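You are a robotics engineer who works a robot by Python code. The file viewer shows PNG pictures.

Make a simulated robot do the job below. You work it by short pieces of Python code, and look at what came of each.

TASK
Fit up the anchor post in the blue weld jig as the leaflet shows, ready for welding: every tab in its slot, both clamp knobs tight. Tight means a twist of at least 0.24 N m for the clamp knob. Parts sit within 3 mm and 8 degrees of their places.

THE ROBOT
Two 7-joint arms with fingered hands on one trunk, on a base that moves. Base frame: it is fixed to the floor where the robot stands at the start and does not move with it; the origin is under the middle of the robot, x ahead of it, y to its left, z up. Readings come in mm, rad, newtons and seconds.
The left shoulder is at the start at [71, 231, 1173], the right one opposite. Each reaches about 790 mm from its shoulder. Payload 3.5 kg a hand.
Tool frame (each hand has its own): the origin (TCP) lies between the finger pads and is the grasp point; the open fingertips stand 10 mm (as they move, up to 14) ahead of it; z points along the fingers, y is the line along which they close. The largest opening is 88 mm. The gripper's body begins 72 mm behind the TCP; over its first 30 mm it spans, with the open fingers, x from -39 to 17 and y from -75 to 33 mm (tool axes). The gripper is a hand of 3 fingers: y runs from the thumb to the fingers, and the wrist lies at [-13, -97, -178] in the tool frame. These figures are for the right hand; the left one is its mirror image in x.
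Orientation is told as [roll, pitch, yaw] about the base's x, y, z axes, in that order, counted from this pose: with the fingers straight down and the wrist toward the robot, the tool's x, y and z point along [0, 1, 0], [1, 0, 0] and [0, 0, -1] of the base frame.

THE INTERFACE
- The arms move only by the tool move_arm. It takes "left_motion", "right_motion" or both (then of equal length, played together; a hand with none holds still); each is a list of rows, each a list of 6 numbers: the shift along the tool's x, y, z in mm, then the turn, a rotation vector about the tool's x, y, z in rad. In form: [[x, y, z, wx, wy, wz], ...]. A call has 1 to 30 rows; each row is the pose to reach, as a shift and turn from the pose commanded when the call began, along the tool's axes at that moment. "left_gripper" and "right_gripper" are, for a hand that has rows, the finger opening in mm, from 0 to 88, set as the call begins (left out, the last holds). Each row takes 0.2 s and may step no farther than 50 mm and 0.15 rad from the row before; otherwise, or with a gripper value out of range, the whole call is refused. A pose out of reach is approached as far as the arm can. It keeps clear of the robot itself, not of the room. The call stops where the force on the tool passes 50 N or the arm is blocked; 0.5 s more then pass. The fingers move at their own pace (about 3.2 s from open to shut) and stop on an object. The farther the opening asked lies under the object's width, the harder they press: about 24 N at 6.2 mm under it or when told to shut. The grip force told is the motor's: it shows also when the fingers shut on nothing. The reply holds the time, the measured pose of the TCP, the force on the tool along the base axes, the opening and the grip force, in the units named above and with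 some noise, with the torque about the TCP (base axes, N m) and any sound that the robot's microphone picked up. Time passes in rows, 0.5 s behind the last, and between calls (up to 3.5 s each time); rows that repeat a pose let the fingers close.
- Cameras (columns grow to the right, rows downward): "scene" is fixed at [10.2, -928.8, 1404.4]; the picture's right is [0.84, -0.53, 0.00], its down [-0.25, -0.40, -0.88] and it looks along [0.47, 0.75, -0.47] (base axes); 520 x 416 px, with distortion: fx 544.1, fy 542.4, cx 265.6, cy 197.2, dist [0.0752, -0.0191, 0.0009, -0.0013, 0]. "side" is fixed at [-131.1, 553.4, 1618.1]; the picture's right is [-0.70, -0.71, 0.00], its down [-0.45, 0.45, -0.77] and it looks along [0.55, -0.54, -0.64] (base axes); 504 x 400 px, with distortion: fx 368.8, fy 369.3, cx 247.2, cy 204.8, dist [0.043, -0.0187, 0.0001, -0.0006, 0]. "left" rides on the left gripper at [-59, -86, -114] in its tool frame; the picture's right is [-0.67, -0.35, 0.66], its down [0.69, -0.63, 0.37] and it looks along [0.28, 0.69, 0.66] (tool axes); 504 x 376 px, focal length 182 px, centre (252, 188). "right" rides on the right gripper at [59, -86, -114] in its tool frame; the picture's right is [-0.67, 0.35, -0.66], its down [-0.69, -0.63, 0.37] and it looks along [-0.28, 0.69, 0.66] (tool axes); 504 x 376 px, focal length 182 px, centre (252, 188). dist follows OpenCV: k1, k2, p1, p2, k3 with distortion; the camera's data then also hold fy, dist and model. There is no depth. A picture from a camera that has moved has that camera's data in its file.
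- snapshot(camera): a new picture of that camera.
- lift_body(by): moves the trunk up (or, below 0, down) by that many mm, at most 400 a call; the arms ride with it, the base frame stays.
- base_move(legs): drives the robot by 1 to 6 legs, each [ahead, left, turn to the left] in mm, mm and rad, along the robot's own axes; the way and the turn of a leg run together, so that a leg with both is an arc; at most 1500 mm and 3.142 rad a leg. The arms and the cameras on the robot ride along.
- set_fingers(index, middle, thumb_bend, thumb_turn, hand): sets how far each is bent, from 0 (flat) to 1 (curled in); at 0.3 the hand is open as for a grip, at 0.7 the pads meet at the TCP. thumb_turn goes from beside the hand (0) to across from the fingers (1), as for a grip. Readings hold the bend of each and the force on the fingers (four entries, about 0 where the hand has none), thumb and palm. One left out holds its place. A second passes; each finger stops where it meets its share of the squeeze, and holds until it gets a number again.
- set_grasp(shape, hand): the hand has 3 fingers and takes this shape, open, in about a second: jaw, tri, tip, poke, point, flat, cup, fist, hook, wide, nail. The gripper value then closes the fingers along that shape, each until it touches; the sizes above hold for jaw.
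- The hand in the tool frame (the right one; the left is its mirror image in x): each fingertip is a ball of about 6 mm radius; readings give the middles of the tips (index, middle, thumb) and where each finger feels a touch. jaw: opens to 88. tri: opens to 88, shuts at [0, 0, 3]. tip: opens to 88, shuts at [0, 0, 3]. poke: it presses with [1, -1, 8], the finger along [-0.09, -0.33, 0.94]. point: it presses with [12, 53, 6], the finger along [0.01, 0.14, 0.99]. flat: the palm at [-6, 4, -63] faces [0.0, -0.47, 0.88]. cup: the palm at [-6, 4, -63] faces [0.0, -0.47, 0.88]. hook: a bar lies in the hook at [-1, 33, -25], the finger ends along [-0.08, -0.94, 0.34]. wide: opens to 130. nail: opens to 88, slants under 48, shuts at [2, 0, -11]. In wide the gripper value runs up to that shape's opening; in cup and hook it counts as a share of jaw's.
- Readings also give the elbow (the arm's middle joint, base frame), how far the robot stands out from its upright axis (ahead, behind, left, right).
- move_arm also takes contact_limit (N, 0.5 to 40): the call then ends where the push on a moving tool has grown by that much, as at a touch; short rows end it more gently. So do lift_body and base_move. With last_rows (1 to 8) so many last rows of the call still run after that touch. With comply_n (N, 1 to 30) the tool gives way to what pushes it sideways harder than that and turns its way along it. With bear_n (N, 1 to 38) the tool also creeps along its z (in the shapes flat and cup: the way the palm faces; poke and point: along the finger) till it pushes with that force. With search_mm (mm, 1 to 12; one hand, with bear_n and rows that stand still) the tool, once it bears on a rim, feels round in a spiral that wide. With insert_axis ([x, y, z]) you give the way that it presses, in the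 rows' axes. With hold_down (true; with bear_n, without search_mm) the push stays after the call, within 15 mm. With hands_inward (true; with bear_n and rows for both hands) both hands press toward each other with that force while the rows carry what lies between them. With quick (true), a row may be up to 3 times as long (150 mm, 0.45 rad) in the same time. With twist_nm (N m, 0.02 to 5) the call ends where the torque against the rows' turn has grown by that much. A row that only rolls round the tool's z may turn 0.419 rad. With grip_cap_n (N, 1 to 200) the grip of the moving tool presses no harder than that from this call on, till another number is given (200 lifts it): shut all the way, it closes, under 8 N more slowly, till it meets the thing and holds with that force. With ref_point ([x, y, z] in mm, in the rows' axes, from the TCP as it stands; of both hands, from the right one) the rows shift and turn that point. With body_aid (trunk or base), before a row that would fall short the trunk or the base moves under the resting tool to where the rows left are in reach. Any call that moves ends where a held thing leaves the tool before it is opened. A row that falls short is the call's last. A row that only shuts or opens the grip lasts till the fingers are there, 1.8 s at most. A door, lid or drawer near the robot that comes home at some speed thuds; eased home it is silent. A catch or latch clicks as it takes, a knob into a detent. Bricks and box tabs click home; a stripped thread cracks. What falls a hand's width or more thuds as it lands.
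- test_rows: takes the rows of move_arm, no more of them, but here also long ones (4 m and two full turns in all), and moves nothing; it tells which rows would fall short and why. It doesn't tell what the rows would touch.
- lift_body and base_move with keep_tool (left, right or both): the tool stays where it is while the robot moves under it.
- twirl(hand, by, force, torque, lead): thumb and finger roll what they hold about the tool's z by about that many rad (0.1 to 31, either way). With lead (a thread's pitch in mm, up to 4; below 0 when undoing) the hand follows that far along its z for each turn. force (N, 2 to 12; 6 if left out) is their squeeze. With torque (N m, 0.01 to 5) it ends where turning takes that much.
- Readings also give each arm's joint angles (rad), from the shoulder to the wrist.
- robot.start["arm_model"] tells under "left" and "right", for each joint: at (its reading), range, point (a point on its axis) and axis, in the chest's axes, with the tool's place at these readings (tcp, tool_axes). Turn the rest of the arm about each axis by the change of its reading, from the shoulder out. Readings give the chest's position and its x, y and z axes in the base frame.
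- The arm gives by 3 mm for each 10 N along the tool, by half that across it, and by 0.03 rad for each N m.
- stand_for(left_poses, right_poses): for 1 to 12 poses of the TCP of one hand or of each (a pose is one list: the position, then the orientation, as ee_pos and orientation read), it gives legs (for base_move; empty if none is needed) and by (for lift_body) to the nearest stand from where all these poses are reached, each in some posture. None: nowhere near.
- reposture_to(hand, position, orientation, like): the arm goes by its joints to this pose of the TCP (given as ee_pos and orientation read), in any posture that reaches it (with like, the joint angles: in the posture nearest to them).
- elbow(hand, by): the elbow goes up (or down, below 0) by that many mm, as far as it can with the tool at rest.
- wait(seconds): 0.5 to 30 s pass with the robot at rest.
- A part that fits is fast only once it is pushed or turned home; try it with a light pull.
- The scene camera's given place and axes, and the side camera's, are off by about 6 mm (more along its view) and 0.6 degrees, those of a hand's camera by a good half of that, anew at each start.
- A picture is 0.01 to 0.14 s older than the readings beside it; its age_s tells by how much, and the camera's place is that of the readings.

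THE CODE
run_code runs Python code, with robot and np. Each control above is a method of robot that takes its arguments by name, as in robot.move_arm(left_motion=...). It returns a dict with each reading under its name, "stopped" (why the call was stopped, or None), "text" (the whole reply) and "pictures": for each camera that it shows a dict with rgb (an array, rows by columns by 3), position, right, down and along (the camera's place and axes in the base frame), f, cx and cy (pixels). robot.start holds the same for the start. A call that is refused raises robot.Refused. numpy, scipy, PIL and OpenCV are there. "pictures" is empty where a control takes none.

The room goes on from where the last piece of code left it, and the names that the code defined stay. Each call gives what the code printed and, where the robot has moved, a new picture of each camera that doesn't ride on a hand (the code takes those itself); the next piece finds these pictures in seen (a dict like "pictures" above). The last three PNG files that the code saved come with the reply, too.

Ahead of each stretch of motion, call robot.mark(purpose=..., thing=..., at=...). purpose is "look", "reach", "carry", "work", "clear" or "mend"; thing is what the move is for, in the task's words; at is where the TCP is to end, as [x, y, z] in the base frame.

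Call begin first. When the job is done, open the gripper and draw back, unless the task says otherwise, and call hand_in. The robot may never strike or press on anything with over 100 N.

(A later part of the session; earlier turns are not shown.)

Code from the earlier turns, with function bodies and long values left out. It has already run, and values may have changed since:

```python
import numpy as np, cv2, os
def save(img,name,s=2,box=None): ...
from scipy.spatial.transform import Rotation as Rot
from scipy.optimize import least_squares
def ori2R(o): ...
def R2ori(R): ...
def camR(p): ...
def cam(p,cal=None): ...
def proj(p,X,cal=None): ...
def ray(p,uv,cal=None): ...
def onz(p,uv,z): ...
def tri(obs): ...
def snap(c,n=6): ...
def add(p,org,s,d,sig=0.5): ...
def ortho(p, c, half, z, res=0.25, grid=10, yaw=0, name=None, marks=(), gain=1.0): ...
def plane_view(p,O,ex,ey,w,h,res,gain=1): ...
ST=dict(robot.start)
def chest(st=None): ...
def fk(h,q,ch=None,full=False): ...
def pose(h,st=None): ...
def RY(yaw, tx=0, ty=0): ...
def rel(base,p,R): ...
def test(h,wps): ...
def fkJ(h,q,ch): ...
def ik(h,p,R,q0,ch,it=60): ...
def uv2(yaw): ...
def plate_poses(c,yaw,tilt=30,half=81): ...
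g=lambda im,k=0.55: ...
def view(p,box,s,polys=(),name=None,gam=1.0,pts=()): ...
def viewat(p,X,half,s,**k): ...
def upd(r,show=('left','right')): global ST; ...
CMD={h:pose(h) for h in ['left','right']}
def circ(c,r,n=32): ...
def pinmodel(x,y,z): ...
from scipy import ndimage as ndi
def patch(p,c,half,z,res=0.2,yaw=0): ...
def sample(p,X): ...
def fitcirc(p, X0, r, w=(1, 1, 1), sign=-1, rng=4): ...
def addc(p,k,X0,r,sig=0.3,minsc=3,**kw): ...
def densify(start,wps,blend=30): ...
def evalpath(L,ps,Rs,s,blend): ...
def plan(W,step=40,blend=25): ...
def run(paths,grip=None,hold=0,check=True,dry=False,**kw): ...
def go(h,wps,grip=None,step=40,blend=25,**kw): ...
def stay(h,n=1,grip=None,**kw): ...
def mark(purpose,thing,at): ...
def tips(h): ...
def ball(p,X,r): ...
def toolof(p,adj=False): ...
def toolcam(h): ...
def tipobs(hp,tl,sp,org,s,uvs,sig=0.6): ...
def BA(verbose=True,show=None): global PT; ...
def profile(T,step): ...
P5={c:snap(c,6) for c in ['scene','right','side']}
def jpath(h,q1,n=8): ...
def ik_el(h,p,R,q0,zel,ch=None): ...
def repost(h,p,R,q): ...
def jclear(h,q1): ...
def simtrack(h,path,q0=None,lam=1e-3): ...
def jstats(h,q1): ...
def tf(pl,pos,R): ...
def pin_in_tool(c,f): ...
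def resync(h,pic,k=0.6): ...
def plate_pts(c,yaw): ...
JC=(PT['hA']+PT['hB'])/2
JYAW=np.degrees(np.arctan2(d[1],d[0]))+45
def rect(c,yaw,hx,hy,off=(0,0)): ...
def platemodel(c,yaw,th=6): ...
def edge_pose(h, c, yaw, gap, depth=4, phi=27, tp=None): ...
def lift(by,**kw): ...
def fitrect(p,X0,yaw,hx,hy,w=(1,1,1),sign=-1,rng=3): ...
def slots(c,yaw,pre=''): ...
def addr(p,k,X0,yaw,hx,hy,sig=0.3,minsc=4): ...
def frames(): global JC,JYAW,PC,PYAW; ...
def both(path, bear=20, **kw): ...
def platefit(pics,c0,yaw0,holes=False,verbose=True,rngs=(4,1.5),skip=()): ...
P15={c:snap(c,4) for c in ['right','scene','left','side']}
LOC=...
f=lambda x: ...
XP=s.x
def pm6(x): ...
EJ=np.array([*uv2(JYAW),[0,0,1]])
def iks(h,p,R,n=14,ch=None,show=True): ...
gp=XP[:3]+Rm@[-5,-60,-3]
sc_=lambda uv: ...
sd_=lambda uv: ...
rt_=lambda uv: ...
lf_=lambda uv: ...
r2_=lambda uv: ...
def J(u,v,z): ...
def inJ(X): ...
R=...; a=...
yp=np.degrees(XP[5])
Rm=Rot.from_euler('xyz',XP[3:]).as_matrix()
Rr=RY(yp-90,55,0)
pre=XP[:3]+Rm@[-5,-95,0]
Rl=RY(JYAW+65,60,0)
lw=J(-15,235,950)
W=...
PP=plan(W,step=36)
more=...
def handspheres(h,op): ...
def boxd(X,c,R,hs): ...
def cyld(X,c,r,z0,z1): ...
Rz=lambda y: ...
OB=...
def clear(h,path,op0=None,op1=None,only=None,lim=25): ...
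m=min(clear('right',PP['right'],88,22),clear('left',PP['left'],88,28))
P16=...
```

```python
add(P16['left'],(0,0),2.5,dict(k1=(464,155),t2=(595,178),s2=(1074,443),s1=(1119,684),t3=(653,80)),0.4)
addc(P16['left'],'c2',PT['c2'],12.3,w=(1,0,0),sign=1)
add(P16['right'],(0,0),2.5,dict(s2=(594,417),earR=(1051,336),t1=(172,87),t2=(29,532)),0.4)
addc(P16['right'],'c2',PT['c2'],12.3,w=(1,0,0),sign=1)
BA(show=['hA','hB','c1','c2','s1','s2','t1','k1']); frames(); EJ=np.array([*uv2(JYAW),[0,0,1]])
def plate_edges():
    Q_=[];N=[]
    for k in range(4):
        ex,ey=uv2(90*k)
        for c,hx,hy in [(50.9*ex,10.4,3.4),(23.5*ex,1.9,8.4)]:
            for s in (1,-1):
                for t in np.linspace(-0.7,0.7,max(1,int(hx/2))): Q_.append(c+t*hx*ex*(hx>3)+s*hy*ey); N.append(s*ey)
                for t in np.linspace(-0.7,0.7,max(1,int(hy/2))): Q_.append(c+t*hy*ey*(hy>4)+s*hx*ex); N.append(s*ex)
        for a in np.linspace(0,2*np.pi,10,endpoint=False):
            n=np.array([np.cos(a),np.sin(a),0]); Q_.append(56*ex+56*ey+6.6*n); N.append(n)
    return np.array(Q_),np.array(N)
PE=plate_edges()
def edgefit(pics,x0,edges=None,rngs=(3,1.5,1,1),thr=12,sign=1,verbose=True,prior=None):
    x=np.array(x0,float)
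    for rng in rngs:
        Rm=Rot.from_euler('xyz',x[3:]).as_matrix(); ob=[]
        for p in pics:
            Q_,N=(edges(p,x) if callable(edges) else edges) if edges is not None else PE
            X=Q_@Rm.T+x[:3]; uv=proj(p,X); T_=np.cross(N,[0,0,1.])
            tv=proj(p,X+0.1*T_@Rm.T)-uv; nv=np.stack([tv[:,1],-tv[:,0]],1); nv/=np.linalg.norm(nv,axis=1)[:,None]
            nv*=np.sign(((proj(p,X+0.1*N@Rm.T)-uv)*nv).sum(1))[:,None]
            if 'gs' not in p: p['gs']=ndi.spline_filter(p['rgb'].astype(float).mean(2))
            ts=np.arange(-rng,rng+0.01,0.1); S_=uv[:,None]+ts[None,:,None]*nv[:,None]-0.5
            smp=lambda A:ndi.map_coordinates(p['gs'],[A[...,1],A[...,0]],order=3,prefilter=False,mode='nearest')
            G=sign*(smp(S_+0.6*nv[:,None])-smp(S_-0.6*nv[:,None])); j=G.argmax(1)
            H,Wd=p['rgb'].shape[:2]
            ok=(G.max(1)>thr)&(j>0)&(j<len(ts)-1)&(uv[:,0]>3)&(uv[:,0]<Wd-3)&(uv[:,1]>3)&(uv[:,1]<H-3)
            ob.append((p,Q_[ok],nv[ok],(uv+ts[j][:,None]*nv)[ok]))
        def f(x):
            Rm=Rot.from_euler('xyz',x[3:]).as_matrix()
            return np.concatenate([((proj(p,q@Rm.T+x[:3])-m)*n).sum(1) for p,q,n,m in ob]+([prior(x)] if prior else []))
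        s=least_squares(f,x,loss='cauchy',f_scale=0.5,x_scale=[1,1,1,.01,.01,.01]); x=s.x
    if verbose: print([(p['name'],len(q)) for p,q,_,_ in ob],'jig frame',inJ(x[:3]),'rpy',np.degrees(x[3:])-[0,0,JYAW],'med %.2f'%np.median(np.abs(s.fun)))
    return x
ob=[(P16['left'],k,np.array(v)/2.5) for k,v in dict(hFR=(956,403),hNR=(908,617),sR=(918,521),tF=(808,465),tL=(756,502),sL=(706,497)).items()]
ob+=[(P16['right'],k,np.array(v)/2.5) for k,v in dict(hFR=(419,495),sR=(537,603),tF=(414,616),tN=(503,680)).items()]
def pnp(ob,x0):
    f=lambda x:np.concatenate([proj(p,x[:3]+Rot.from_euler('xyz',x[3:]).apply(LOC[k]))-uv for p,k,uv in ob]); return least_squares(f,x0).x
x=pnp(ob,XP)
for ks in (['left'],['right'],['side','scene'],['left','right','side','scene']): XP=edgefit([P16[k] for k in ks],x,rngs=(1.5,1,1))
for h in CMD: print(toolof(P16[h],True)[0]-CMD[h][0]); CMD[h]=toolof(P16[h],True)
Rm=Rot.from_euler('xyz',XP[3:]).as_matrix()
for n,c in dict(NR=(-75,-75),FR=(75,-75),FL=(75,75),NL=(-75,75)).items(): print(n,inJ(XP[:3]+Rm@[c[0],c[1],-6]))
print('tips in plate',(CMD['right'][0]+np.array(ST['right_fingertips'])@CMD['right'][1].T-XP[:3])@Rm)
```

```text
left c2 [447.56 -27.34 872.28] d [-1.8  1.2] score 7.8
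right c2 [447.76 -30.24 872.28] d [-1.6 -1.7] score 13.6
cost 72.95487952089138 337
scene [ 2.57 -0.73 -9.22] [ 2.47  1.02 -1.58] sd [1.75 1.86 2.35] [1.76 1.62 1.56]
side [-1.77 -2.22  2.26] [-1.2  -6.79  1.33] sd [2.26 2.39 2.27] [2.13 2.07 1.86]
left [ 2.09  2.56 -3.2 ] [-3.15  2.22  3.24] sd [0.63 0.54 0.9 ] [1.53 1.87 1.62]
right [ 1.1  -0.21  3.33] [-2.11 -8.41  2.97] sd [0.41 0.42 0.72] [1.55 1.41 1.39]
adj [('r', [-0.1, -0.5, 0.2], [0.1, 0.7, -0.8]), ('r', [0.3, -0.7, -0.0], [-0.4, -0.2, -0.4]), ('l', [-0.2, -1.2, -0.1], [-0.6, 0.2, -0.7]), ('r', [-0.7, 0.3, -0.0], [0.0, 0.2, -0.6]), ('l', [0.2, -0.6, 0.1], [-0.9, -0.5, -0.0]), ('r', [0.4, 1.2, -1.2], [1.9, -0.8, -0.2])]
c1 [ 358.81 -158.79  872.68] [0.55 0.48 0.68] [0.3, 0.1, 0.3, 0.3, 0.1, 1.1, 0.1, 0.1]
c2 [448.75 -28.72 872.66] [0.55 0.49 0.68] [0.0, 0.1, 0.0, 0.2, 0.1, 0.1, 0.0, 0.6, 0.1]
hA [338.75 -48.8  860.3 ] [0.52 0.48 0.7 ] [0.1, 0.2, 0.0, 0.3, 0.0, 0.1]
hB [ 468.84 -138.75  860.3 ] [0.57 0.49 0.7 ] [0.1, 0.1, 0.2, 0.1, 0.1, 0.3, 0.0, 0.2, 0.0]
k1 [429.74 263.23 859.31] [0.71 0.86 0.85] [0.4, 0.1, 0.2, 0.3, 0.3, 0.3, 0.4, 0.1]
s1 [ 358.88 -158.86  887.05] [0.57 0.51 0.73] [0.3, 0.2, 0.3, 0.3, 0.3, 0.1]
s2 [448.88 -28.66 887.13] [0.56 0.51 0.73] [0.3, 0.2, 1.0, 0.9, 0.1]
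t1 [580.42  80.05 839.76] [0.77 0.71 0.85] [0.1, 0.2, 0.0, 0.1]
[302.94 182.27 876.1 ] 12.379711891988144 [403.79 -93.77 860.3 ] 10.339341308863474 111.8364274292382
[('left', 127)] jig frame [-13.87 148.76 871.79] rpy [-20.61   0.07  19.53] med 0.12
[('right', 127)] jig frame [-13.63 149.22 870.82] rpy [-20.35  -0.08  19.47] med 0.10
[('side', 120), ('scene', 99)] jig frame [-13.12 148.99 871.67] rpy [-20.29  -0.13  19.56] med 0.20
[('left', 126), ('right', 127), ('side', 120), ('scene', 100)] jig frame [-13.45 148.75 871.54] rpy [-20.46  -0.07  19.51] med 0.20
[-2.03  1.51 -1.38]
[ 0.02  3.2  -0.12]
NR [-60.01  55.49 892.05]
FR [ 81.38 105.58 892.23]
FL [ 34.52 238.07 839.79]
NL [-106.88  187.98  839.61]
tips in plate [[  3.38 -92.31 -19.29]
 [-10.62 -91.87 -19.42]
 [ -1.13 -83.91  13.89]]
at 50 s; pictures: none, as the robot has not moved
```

```python
gp=XP[:3]+Rm@[0,-58,-1]; Rr=RY(np.degrees(XP[5])-90,57,0)
pp=plan({'right':[(gp,Rr)]},step=14)['right']; clear('right',pp)
run({'right':pp})
stay('right',5,grip=0,grip_cap_n=30)
P17={c:snap(c,4) for c in ['right','scene','left','side']}
XP=edgefit([P17[k] for k in ['left','right','side','scene']],XP)
view(P17['left'],(240,100,504,300),4,pm6(XP),'a.png',0.6)
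view(P17['right'],(80,120,340,320),4,pm6(XP),'b.png',0.7)
view(P17['scene'],(80,140,260,290),6,pm6(XP),'c.png',0.7);
```

```text
right {'jig': (5.9, 5, [-13.0, 37.0, -27.0]), 'st2': (10.3, 3, [9.0, 31.0, -31.0]), 'plate': (4.6, 5, [-9.0, 15.0, 3.0])}
t 51.9 stopped: None {"right joints allow a turn about the tool's z of": [0.524, -2.269]}
  right pos [392.1, 2.9, 890.6] ori [  0.    56.67 -60.1 ] F [-0.2, 0.8, -0.4] T [0.0, -0.01, 0.01] open 22.3 grip 0.2
     q [1.007, 0.347, -0.93, 1.086, 1.817, -1.703, 2.323] elbow [210.3, -275.6, 1106.5] tips [[4.2, 17.0, 2.4], [-9.8, 17.1, 2.8], [-0.5, -17.2, 2.1]] ff [0.0, 0.0, 0.0, 0.1, 0.0, 0.0]
   err right [ 1.04  0.2  -0.28] [-5.06 -2.91  0.89]
t 55.0 stopped: None {'left_mean force': [0.07, 0.06, -0.04], 'right_mean force': [-0.04, 0.2, -0.21], 'right_touch': [[5.2, 4.0, 2.8], [-9.0, 4.4, 3.6], [0.0, -1.4, 0.9]], "right joints allow a turn about the tool's z of": [0.524, -2.269]}
  right pos [391.0, 3.5, 890.3] ori [  0.06  56.61 -60.1 ] F [0.3, 1.0, -0.7] T [-0.02, -0.04, 0.0] open 0.3 grip 23.6
     q [1.007, 0.351, -0.932, 1.094, 1.815, -1.705, 2.328] elbow [207.5, -274.9, 1105.8] tips [[4.9, 6.9, 3.9], [-9.4, 7.5, 3.8], [0.3, -3.7, 1.0]] ff [16.1, 7.9, 0.0, 0.1, 23.7, 0.0]
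   err right [-0.06  0.8  -0.58] [-5.66 -3.88  0.05]
[('left', 121), ('right', 121), ('side', 119), ('scene', 93)] jig frame [-14.26 150.1  871.45] rpy [-20.36  -0.01  19.14] med 0.20
at 55 s; pictures: scene, side, a.png, b.png, c.png
```

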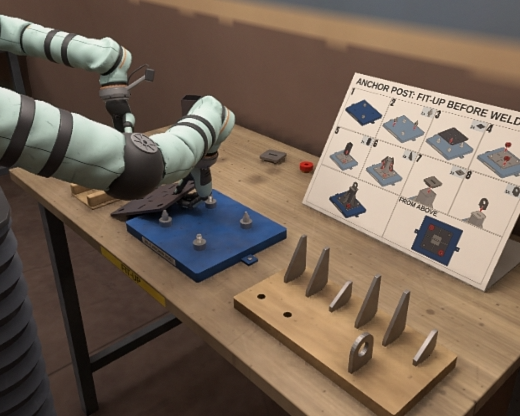

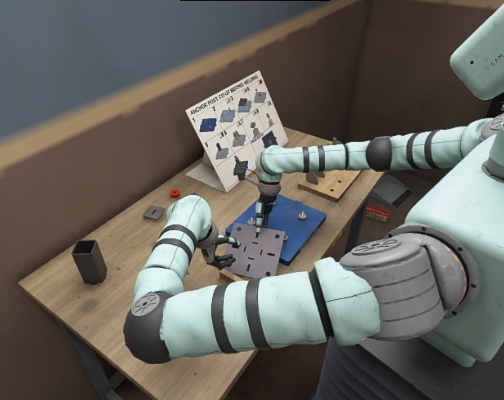

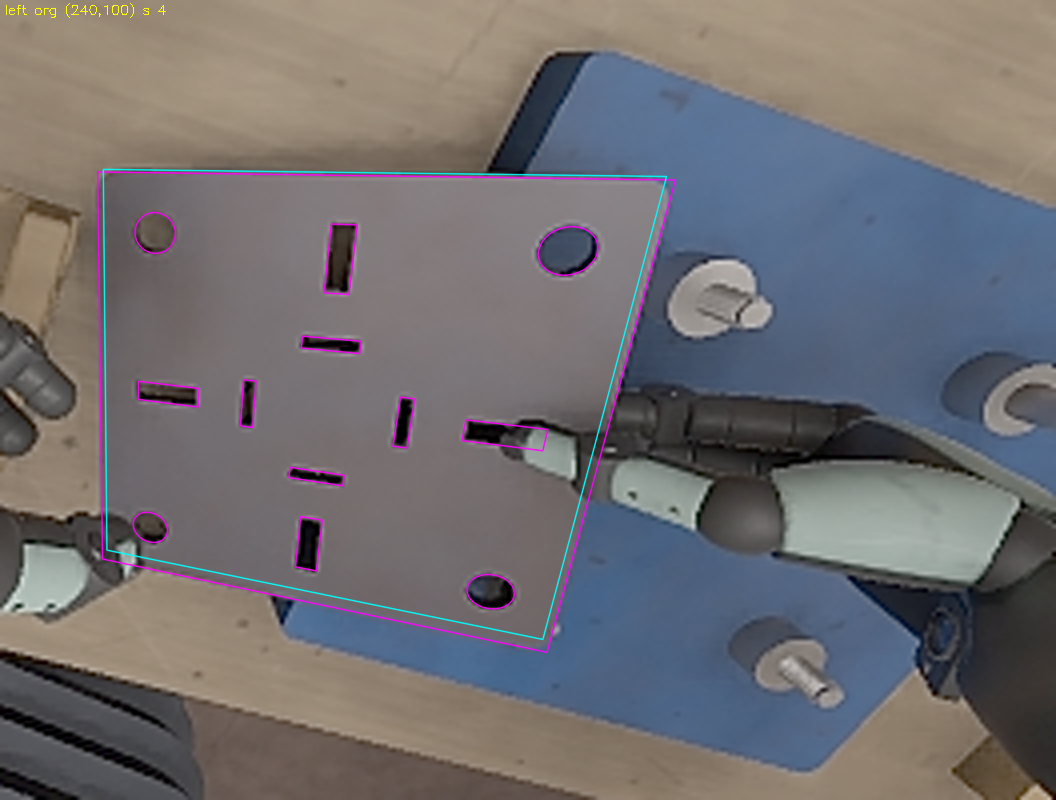

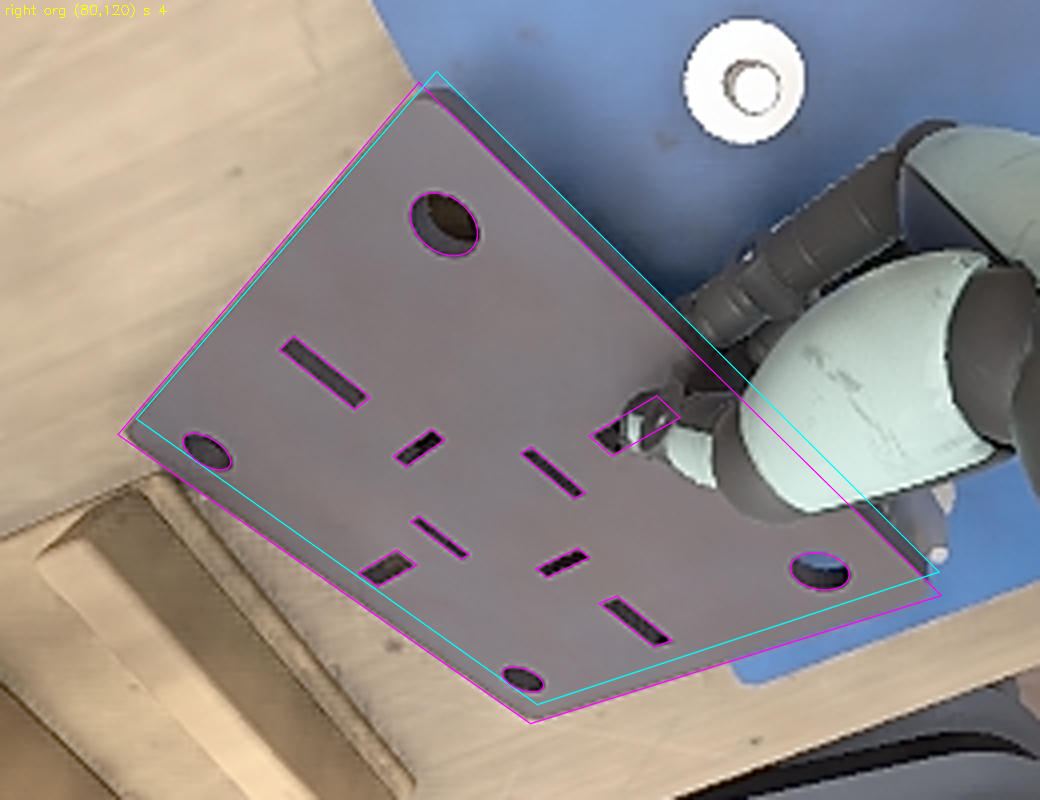

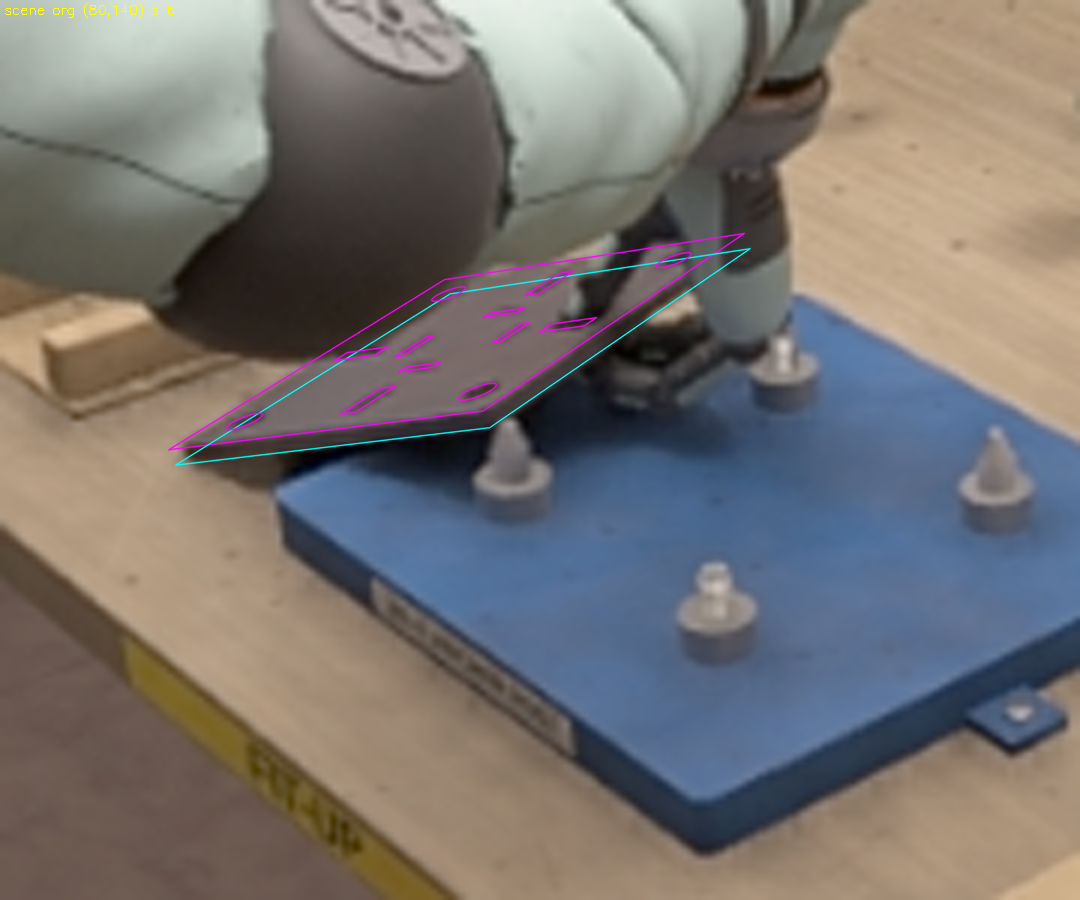

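```python
resync('right',P17['right'])
def pinch_pose(u,v,yaw,tilt,tx):
    # (u,v): middle of the low edge on the bench, jig frame
    Rm=Rot.from_euler('xyz',[-tilt,0,JYAW+yaw],degrees=True).as_matrix()
    return J(u,v,839.7)+Rm@[0,-133.7,5],RY(JYAW+yaw-90,tx,0)
Rm=Rot.from_euler('xyz',XP[3:]).as_matrix(); le=inJ(XP[:3]+Rm@[0,75,-6]); print(le,pinch_pose(le[0],le[1],19.2,20.4,57)[0],CMD['right'][0])
wps=[pinch_pose(le[0],le[1],19.2,28,54),pinch_pose(-22,185,10,34,52),pinch_pose(-10,147,2,37,51)]
print([inJ(w[0]) for w in wps])
go('right',wps,step=9,blend=10)
P18={c:snap(c,4) for c in ['right','scene','left','side']}
view(P18['left'],(240,100,504,300),4,[],'a.png',0.6)
view(P18['right'],(80,120,340,320),4,[],'b.png',0.7)
view(P18['scene'],(80,140,260,290),6,[],'c.png',0.7);
```

```text
[-36.63 214.55 839.74] [390.17   3.21 890.99] [390.71   2.79 891.22]
[array([  1.42, 105.28, 906.88]), array([ -3.24,  78.6 , 918.61]), array([ -6.38,  43.29, 924.16])]
t 58.5 stopped: None {'right_touch': [[6.5, 3.4, 4.1], [-9.8, 3.6, 2.7], [0.4, -3.5, -0.2]], "right joints allow a turn about the tool's z of": [0.698, -1.571]}
  right pos [391.7, -52.5, 924.3] ori [ -0.17  50.94 -77.69] F [0.3, 1.6, -7.7] T [-0.12, 0.0, 0.02] open 0.3 grip 24.1
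     q [0.967, 0.588, -0.944, 1.461, 1.791, -1.735, 2.798] elbow [194.5, -341.9, 1120.3] tips [[5.8, 5.6, 4.4], [-9.5, 7.2, 4.1], [1.0, -4.8, 1.7]] ff [17.3, 7.0, 0.0, 0.1, 22.8, 0.1]
   err right [ 1.95 -0.17  0.14] [-1.5   1.61  1.76]
at 59 s; pictures: scene, side, a.png, b.png, c.png
```

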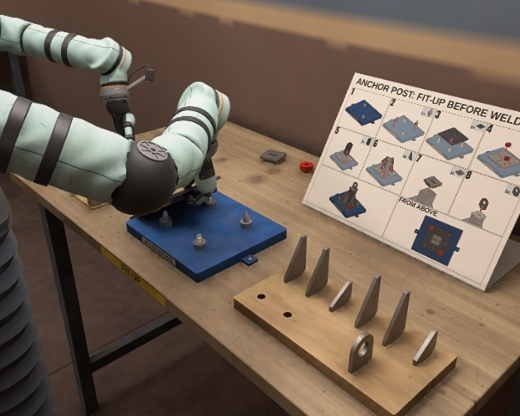

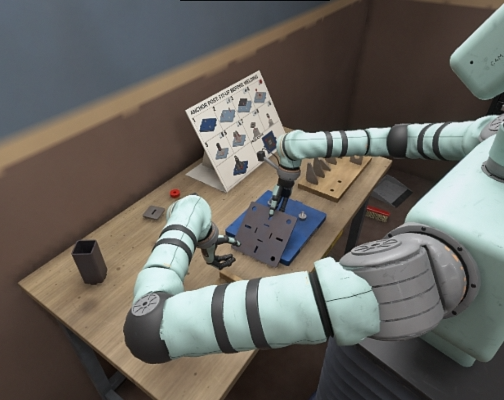

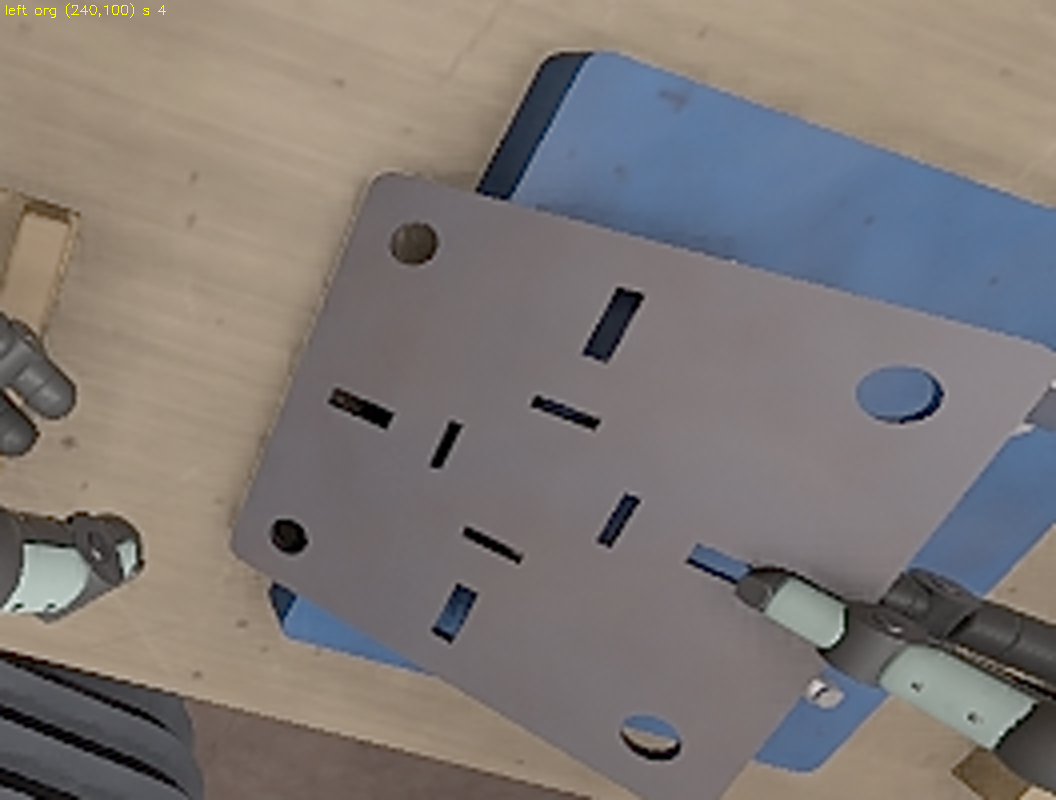

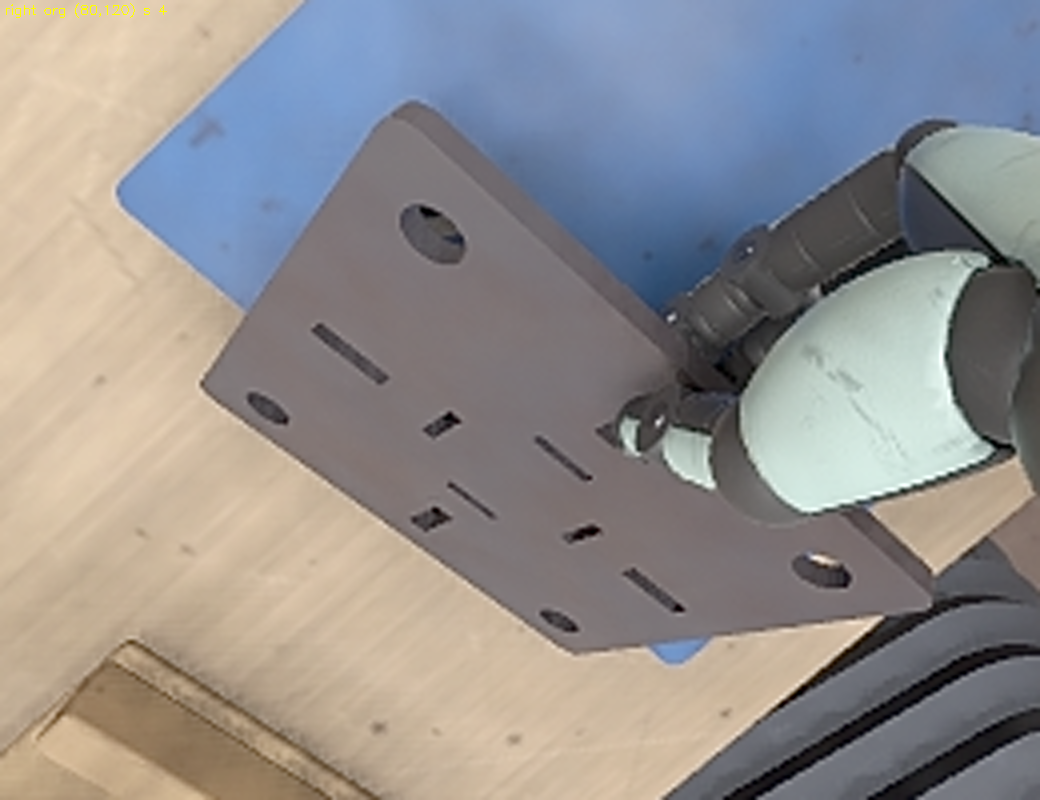

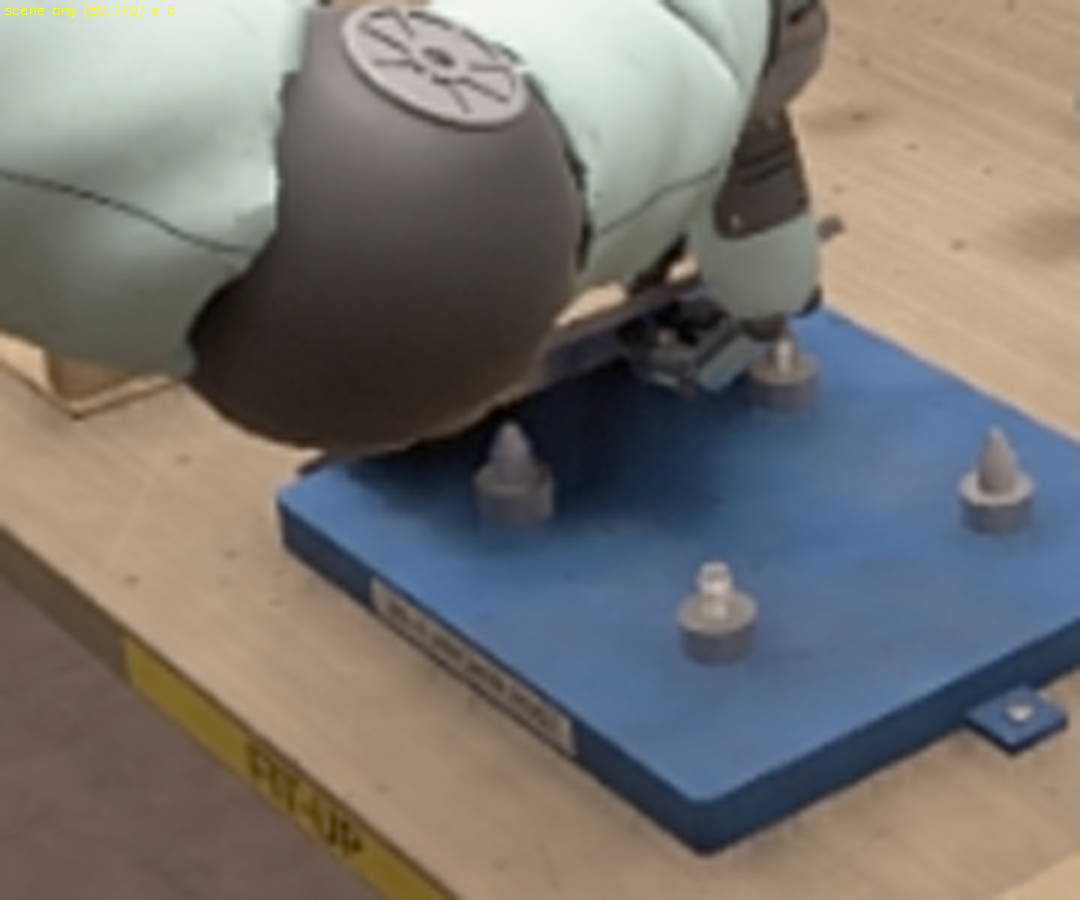

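```python
ob=[(P18['left'],k,np.array([240,100])+np.array(v)/4) for k,v in dict(hFR=(900,394),hNR=(651,737),hFL=(414,243),hNL=(289,536),tF=(565,413),tN=(492,545)).items()]
ob+=[(P18['right'],k,np.array([80,120])+np.array(v)/4) for k,v in dict(hFR=(433,234),hNR=(822,569),hFL=(268,408),hNL=(560,621)).items()]
X17=XP.copy()
XP=edgefit([P18[k] for k in ['left','right','side']],pnp(ob,XP),rngs=(1.5,1,1))
def plinfo(XP,PPx):
    Rm=Rot.from_euler('xyz',XP[3:]).as_matrix()
    print({n:inJ(XP[:3]+Rm@[c[0],c[1],-6]).round(1).tolist() for n,c in dict(NR=(-75,-75),FR=(75,-75),FL=(75,75),NL=(-75,75)).items()})
    print('pinA tip',(np.r_[PT['hA'][:2],892.3]-XP[:3])@Rm,'pinB tip',(np.r_[PT['hB'][:2],892.3]-XP[:3])@Rm,'stud2',(PT['s2']-XP[:3])@Rm)
    for h in CMD:
        a,R=toolof(PPx[h]); print(h,'tcp',(a-XP[:3])@Rm,'tips',((a+np.array(ST[h+'_fingertips'])@R.T-XP[:3])@Rm).round(1).tolist())
plinfo(X17,P17); plinfo(XP,P18)
```

```text
[('left', 123), ('right', 122), ('side', 112)] jig frame [ -9.72  91.79 890.59] rpy [-36.7    0.84   3.29] med 0.20
{'NR': [-61.4, 57.1, 891.9], 'FR': [80.3, 106.3, 891.9], 'FL': [34.2, 239.1, 839.7], 'NL': [-107.5, 190.0, 839.7]}
pinA tip [-70.23 -77.86  -6.65] pinB tip [  -1.26 -211.29  -56.17] stud2 [  35.55 -110.44  -24.27]
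left tcp [ 27.08  51.34 101.21] tips [[36.4, 59.7, 83.7], [25.5, 69.0, 88.0], [18.3, 37.6, 114.2]]
right tcp [  0.02 -59.45  -0.42] tips [[5.8, -56.4, -6.8], [-9.5, -57.1, -8.4], [1.0, -56.7, 3.9]]
{'NR': [-80.3, 23.9, 931.7], 'FR': [69.4, 32.5, 929.5], 'FL': [61.2, 152.5, 839.9], 'NL': [-88.6, 143.9, 842.1]}
pinA tip [-48.2  -27.18 -19.01] pinB tip [  57.01 -122.77  -88.35] stud2 [ 63.63 -30.18 -25.67]
left tcp [  1.37  82.35 133.51] tips [[10.1, 97.2, 120.7], [-3.1, 102.4, 125.2], [-5.0, 63.9, 140.8]]
right tcp [  0.01 -61.46  -1.35] tips [[5.9, -57.5, -7.1], [-9.4, -57.4, -8.7], [1.1, -59.6, 3.4]]
at 59 s; pictures: none, as the robot has not moved
```

```python
resync('right',P18['right'])
def seesaw(tilt,tx,dz=0):
    t=np.radians(tilt); return J(-5,56-45.5*np.cos(t)+5*np.sin(t),890+45.5*np.sin(t)+5*np.cos(t)+dz),RY(JYAW+2-90,tx,0)
wps=[seesaw(33,54,2.5),seesaw(26,59),seesaw(16,64),seesaw(6,67)]
pp=plan({'right':wps},step=7,blend=6)['right']; clear('right',pp,5,5); print(len(pp))
run({'right':pp})
P19={c:snap(c,4) for c in ['right','scene','left','side']}
view(P19['left'],(240,100,504,340),4,[],'a.png',0.6)
view(P19['right'],(80,120,340,360),4,[],'b.png',0.7)
view(P19['scene'],(80,140,260,290),6,[],'c.png',0.7);
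```

```text
right {'jig': (10.8, 15, [-13.0, 33.0, -25.0]), 'plate': (-9.5, 2, [0.0, -8.0, -1.0])}
16
t 61.9 stopped: None {'right_touch': [[5.9, 3.5, 3.6], [-8.9, 2.5, 1.7], [1.1, -3.2, 1.0]], "right joints allow a turn about the tool's z of": [0.873, -2.618]}
  right pos [396.5, -83.0, 900.4] ori [  1.09  67.27 -76.78] F [-1.1, 2.1, 2.1] T [-0.01, 0.02, -0.02] open 0.3 grip 24.0
     q [0.801, 0.606, -0.778, 1.311, 1.901, -1.581, 2.393] elbow [167.1, -365.6, 1087.1] tips [[6.1, 5.1, 3.9], [-9.2, 5.9, 3.0], [1.0, -4.8, 1.7]] ff [15.8, 4.2, 0.0, 0.0, 36.1, 0.0]
   err right [-0.35  0.58  0.67] [ 6.15 -6.18 -2.07]
at 62 s; pictures: scene, side, a.png, b.png, c.png
```

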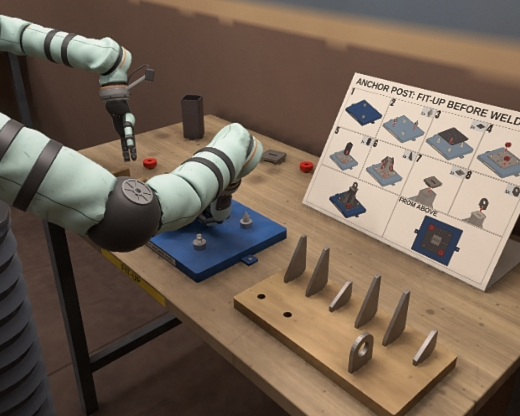

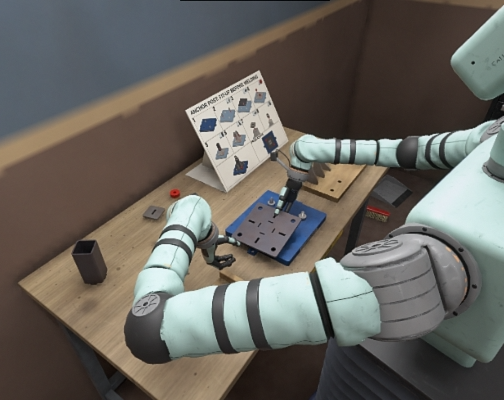

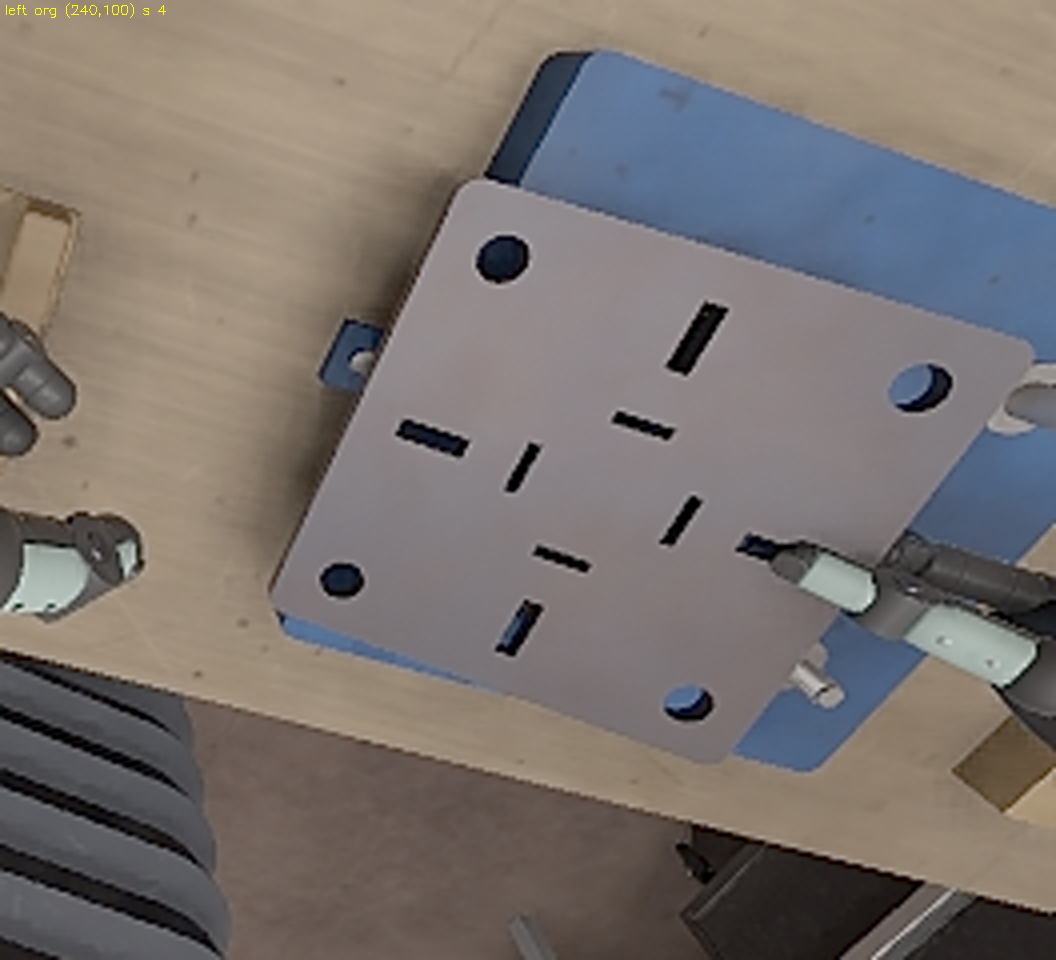

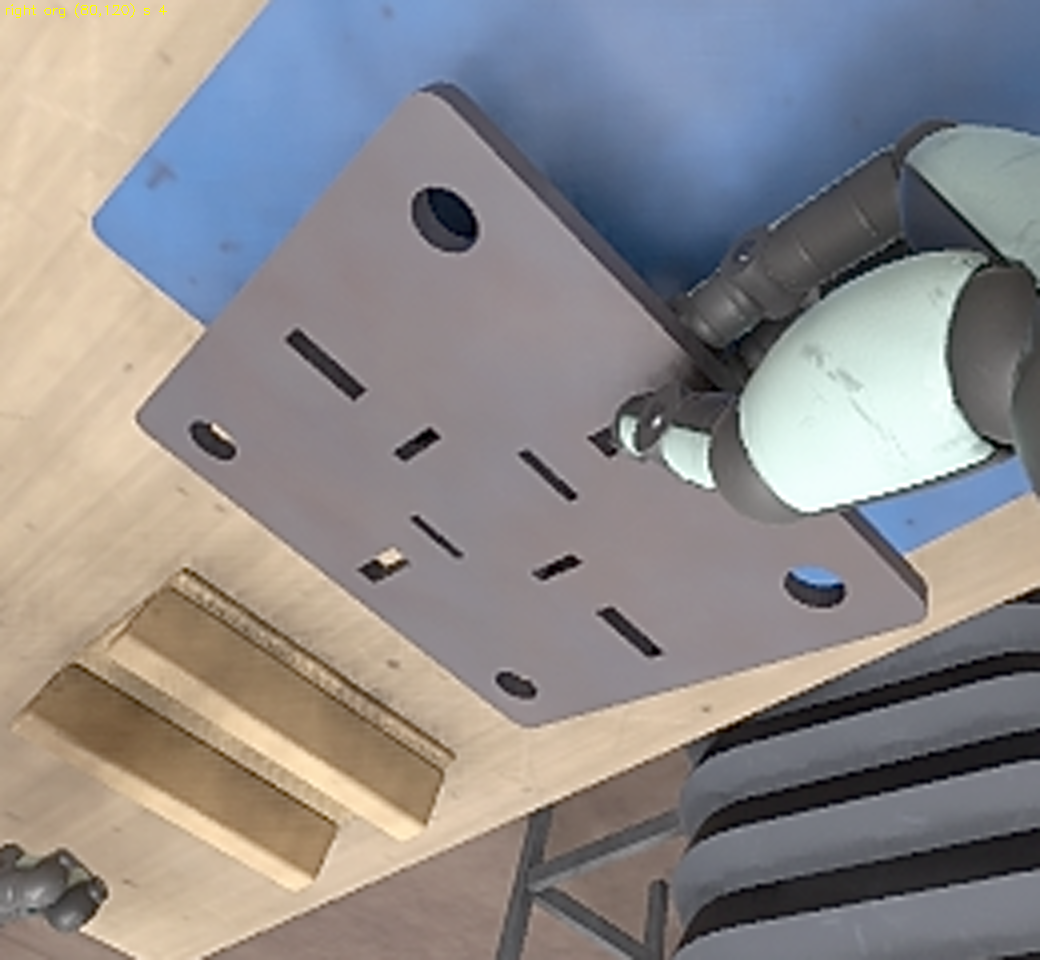

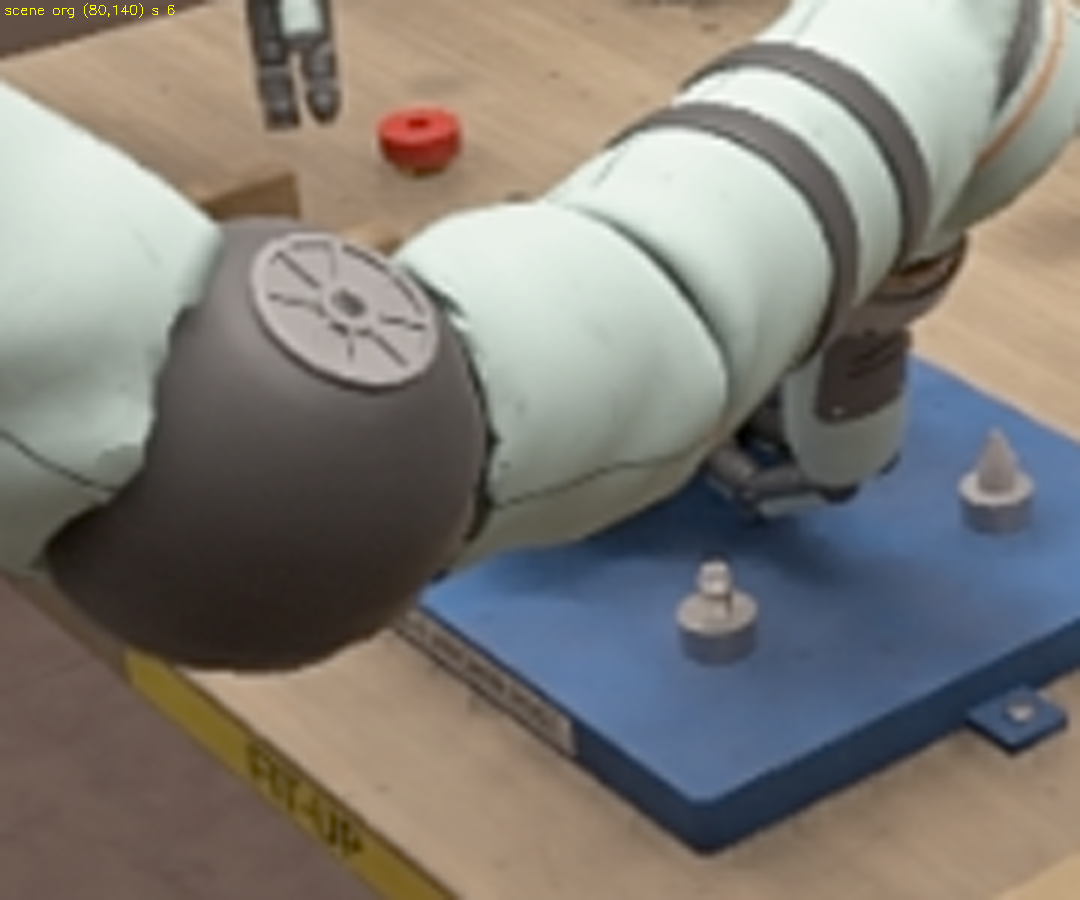

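```python
ob=[(P19['left'],k,np.array([240,100])+np.array(v)/4) for k,v in dict(hFR=(920,387),hNR=(688,702),hFL=(503,258),hNL=(342,580)).items()]
ob+=[(P19['right'],k,np.array([80,120])+np.array(v)/4) for k,v in dict(hFR=(446,218),hNR=(815,586),hFL=(213,440),hNL=(516,685)).items()]
XP=edgefit([P19[k] for k in ['left','right','side']],pnp(ob,XP),rngs=(1.5,1,1)); plinfo(XP,P19)
Rm=Rot.from_euler('xyz',XP[3:]).as_matrix()
for yw,tx in [(65,62),(72,62),(72,66)]:
    Rl=RY(JYAW+yw,tx,0); gl=XP[:3]+Rm@[0,58,-1]; prel=gl-Rl@[0,-8,0]*0+Rm@[-5,34,0]
    pp=plan({'left':[(prel+[0,8,6],Rl),(gl,Rl)]},step=22,blend=12)['left']; clear('left',pp,29,26)
    print('tips',((gl+np.array([[-5,6,3.5],[9.5,7,3.5],[0,-5,1.5]])@Rl.T-XP[:3])@Rm).round(1).tolist())
    more=[(J(0,58,910),RY(JYAW+yw-3,58)),(J(0,58,877),RY(JYAW+yw-3,54))]
    print([q for q,e in simtrack('left',pp+more)[-3:]]); run({'left':pp+more},dry=True)
run({'right':[(J(0,-60,910),RY(JYAW-90,58)),(J(0,-60,877),RY(JYAW-90,54))]},dry=True)
```

```text
[('left', 121), ('right', 116), ('side', 124)] jig frame [ -6.2   71.94 894.21] rpy [-10.63   2.41   0.94] med 0.20
{'NR': [-79.6, -4.1, 905.3], 'FR': [70.3, -1.6, 899.0], 'FL': [66.7, 145.8, 871.3], 'NL': [-83.1, 143.3, 877.7]}
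pinA tip [-49.85 -14.2   -6.75] pinB tip [  60.03 -126.77  -23.17] stud2 [ 62.21 -15.89  -7.53]
left tcp [ -9.65 153.06  83.66] tips [[-0.5, 161.0, 65.9], [-14.1, 167.2, 67.2], [-16.1, 139.5, 98.1]]
right tcp [ -0.18 -59.56  -2.21] tips [[6.2, -56.8, -7.7], [-9.1, -57.9, -9.1], [0.6, -56.9, 2.2]]
left {'table': (13.6, 9, [13.0, 38.0, -28.0]), 'jig': (16.7, 9, [-5.0, 17.0, 3.0]), 'pallet': (7.1, 4, [14.0, 34.0, -39.0]), 'plate': (2.9, 7, [-5.0, 20.0, -0.0])}
tips [[4.7, 56.9, -8.1], [-8.1, 63.8, -8.2], [-1.8, 54.1, 2.0]]
[array([ 0.98,  0.6 , -1.14,  1.35,  1.88, -1.34,  2.48]), array([ 1.15,  0.4 , -1.18,  1.16,  1.9 , -1.43,  2.55]), array([ 1.13,  0.34, -1.23,  1.08,  1.83, -1.41,  2.54])]
12 rows every row is in reach
left fingertips at the last pose, as now bent (base frame): [[402.0, -29.0, 859.0], [389.0, -25.0, 859.0], [390.0, -49.0, 891.0]]
left {'table': (13.6, 9, [13.0, 38.0, -28.0]), 'jig': (17.5, 9, [-5.0, 17.0, 3.0]), 'pallet': (6.7, 4, [14.0, 34.0, -39.0]), 'plate': (2.8, 7, [-5.0, 20.0, -0.0])}
tips [[4.9, 57.4, -8.0], [-8.6, 62.7, -8.4], [-1.3, 53.9, 2.0]]
[array([ 0.96,  0.63, -1.15,  1.42,  1.8 , -1.28,  2.63]), array([ 1.13,  0.43, -1.19,  1.24,  1.84, -1.38,  2.7 ]), array([ 1.12,  0.37, -1.23,  1.15,  1.78, -1.37,  2.69])]
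12 rows every row is in reach
left fingertips at the last pose, as now bent (base frame): [[401.0, -28.0, 859.0], [387.0, -26.0, 859.0], [392.0, -50.0, 891.0]]
left {'table': (10.7, 9, [13.0, 38.0, -28.0]), 'jig': (16.3, 9, [-5.0, 17.0, 3.0]), 'pallet': (4.8, 4, [14.0, 34.0, -39.0]), 'plate': (3.3, 7, [9.0, 17.0, 3.0])}
tips [[4.8, 56.9, -8.0], [-8.8, 62.2, -8.5], [-1.3, 54.1, 2.2]]
[array([ 0.92,  0.63, -1.12,  1.4 ,  1.84, -1.24,  2.54]), array([ 1.13,  0.43, -1.2 ,  1.24,  1.84, -1.38,  2.7 ]), array([ 1.12,  0.37, -1.24,  1.15,  1.78, -1.37,  2.69])]
12 rows every row is in reach
left fingertips at the last pose, as now bent (base frame): [[401.0, -28.0, 859.0], [387.0, -26.0, 859.0], [392.0, -50.0, 891.0]]
2 rows every row is in reach
right fingertips at the last pose, as now bent (base frame): [[420.0, -151.0, 868.0], [405.0, -155.0, 868.0], [414.0, -148.0, 878.0]]
at 62 s; pictures: scene, side
```

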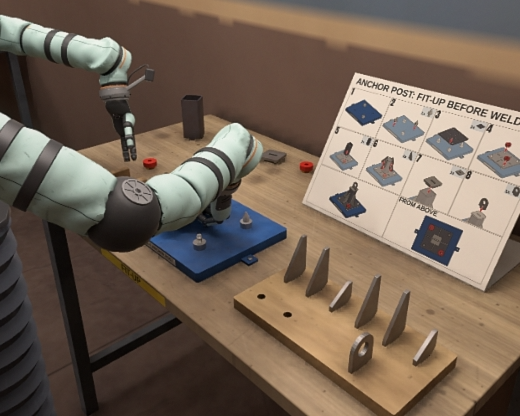

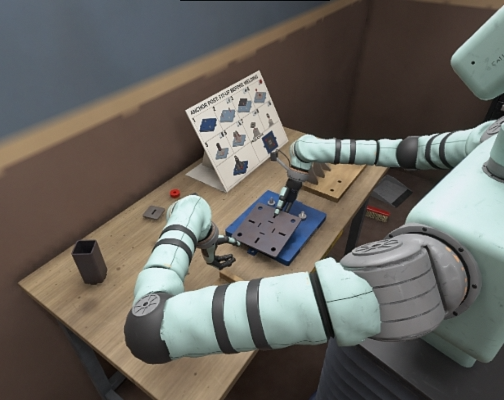

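```python
resync('left',P19['left'],0.4)
Rl=RY(JYAW+72,64,0); gl=XP[:3]+Rm@[0.5,57,-1.5]; prel=gl+Rm@[-5,31,0]
pp=plan({'left':[(prel+[0,3,8],Rl),(prel+Rm@[2,-10,0],Rl),(gl,Rl)]},step=20,blend=10)['left']; m=clear('left',pp,29,29)
assert m>2
run({'left':pp})
stay('left',5,grip=0,grip_cap_n=30)
P20={c:snap(c,4) for c in ['right','scene','left','side']}
XP=edgefit([P20[k] for k in ['left','right']],XP); plinfo(XP,P20)
view(P20['left'],(180,100,480,340),4,pm6(XP),'a.png',0.6)
view(P20['right'],(80,120,340,360),4,pm6(XP),'b.png',0.7);
```

```text
left {'table': (9.2, 6, [13.0, 39.0, -28.0]), 'jig': (16.2, 9, [-5.0, 19.0, 3.0]), 'pallet': (11.3, 4, [14.0, 35.0, -40.0]), 'plate': (5.1, 9, [-0.0, -18.0, 2.0])}
t 64.2 stopped: None {'right_touch': [[5.5, 2.7, 2.9], [-9.3, 2.2, 2.1], [0.8, -2.0, 1.2]], "left joints allow a turn about the tool's z of": [2.793, -0.873]}
  left pos [374.9, 31.0, 883.1] ori [-0.4  63.83 81.99] F [-0.2, -0.8, 0.3] T [0.02, 0.01, 0.02] open 29.2 grip 0.1
     q [0.948, 0.632, -1.143, 1.421, 1.815, -1.25, 2.588] elbow [186.3, 358.0, 1116.9] tips [[-5.4, 20.6, 2.9], [9.5, 19.8, 2.7], [0.4, -20.7, 2.1]] ff [0.0, 0.0, 0.0, 0.0, 0.0, 0.1]
   err left [1.03 0.44 0.89] [ 2.56 -3.46  0.19]
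t 66.6 stopped: None {'left_mean force': [0.65, -0.19, 0.52], 'left_touch': [[-2.1, 15.3, -14.1], [6.7, 3.7, -1.0], [2.2, -7.1, 4.8]], 'right_mean force': [-0.16, 2.85, -0.06], 'right_touch': [[5.9, 3.1, 2.8], [-9.0, 2.4, 2.6], [0.5, -3.0, 0.8]], "left joints allow a turn about the tool's z of": [2.793, -0.873]}
  left pos [375.8, 29.5, 882.4] ori [-0.34 64.46 82.05] F [1.6, -0.1, 3.0] T [-0.33, 0.07, -0.03] open 6.5 grip 23.7
     q [0.944, 0.634, -1.136, 1.421, 1.82, -1.246, 2.578] elbow [188.1, 357.8, 1117.2] tips [[-2.5, 7.5, 2.4], [7.7, 7.2, 1.6], [0.5, -7.9, 1.5]] ff [16.3, 6.9, 0.1, 0.1, 24.8, 0.0]
   err left [ 1.93 -1.06  0.19] [-8.27 -1.5   0.31]
[('left', 113), ('right', 112)] jig frame [ -5.94  70.   895.06] rpy [-8.42  2.55  1.18] med 0.20
{'NR': [-79.1, -6.6, 903.4], 'FR': [70.7, -3.5, 896.8], 'FL': [66.7, 144.8, 874.8], 'NL': [-83.1, 141.7, 881.5]}
pinA tip [-50.08 -12.18  -6.84] pinB tip [  59.31 -125.78  -18.73] stud2 [ 61.97 -14.39  -7.36]
left tcp [ 1.96 56.66 -3.2 ] tips [[5.0, 58.0, -10.8], [-4.4, 61.8, -10.0], [-0.4, 51.4, 2.5]]
right tcp [ -1.11 -58.53  -2.6 ] tips [[4.4, -56.2, -9.1], [-11.0, -56.5, -10.0], [-1.1, -56.5, 1.5]]
at 67 s; pictures: scene, side, a.png, b.png
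```

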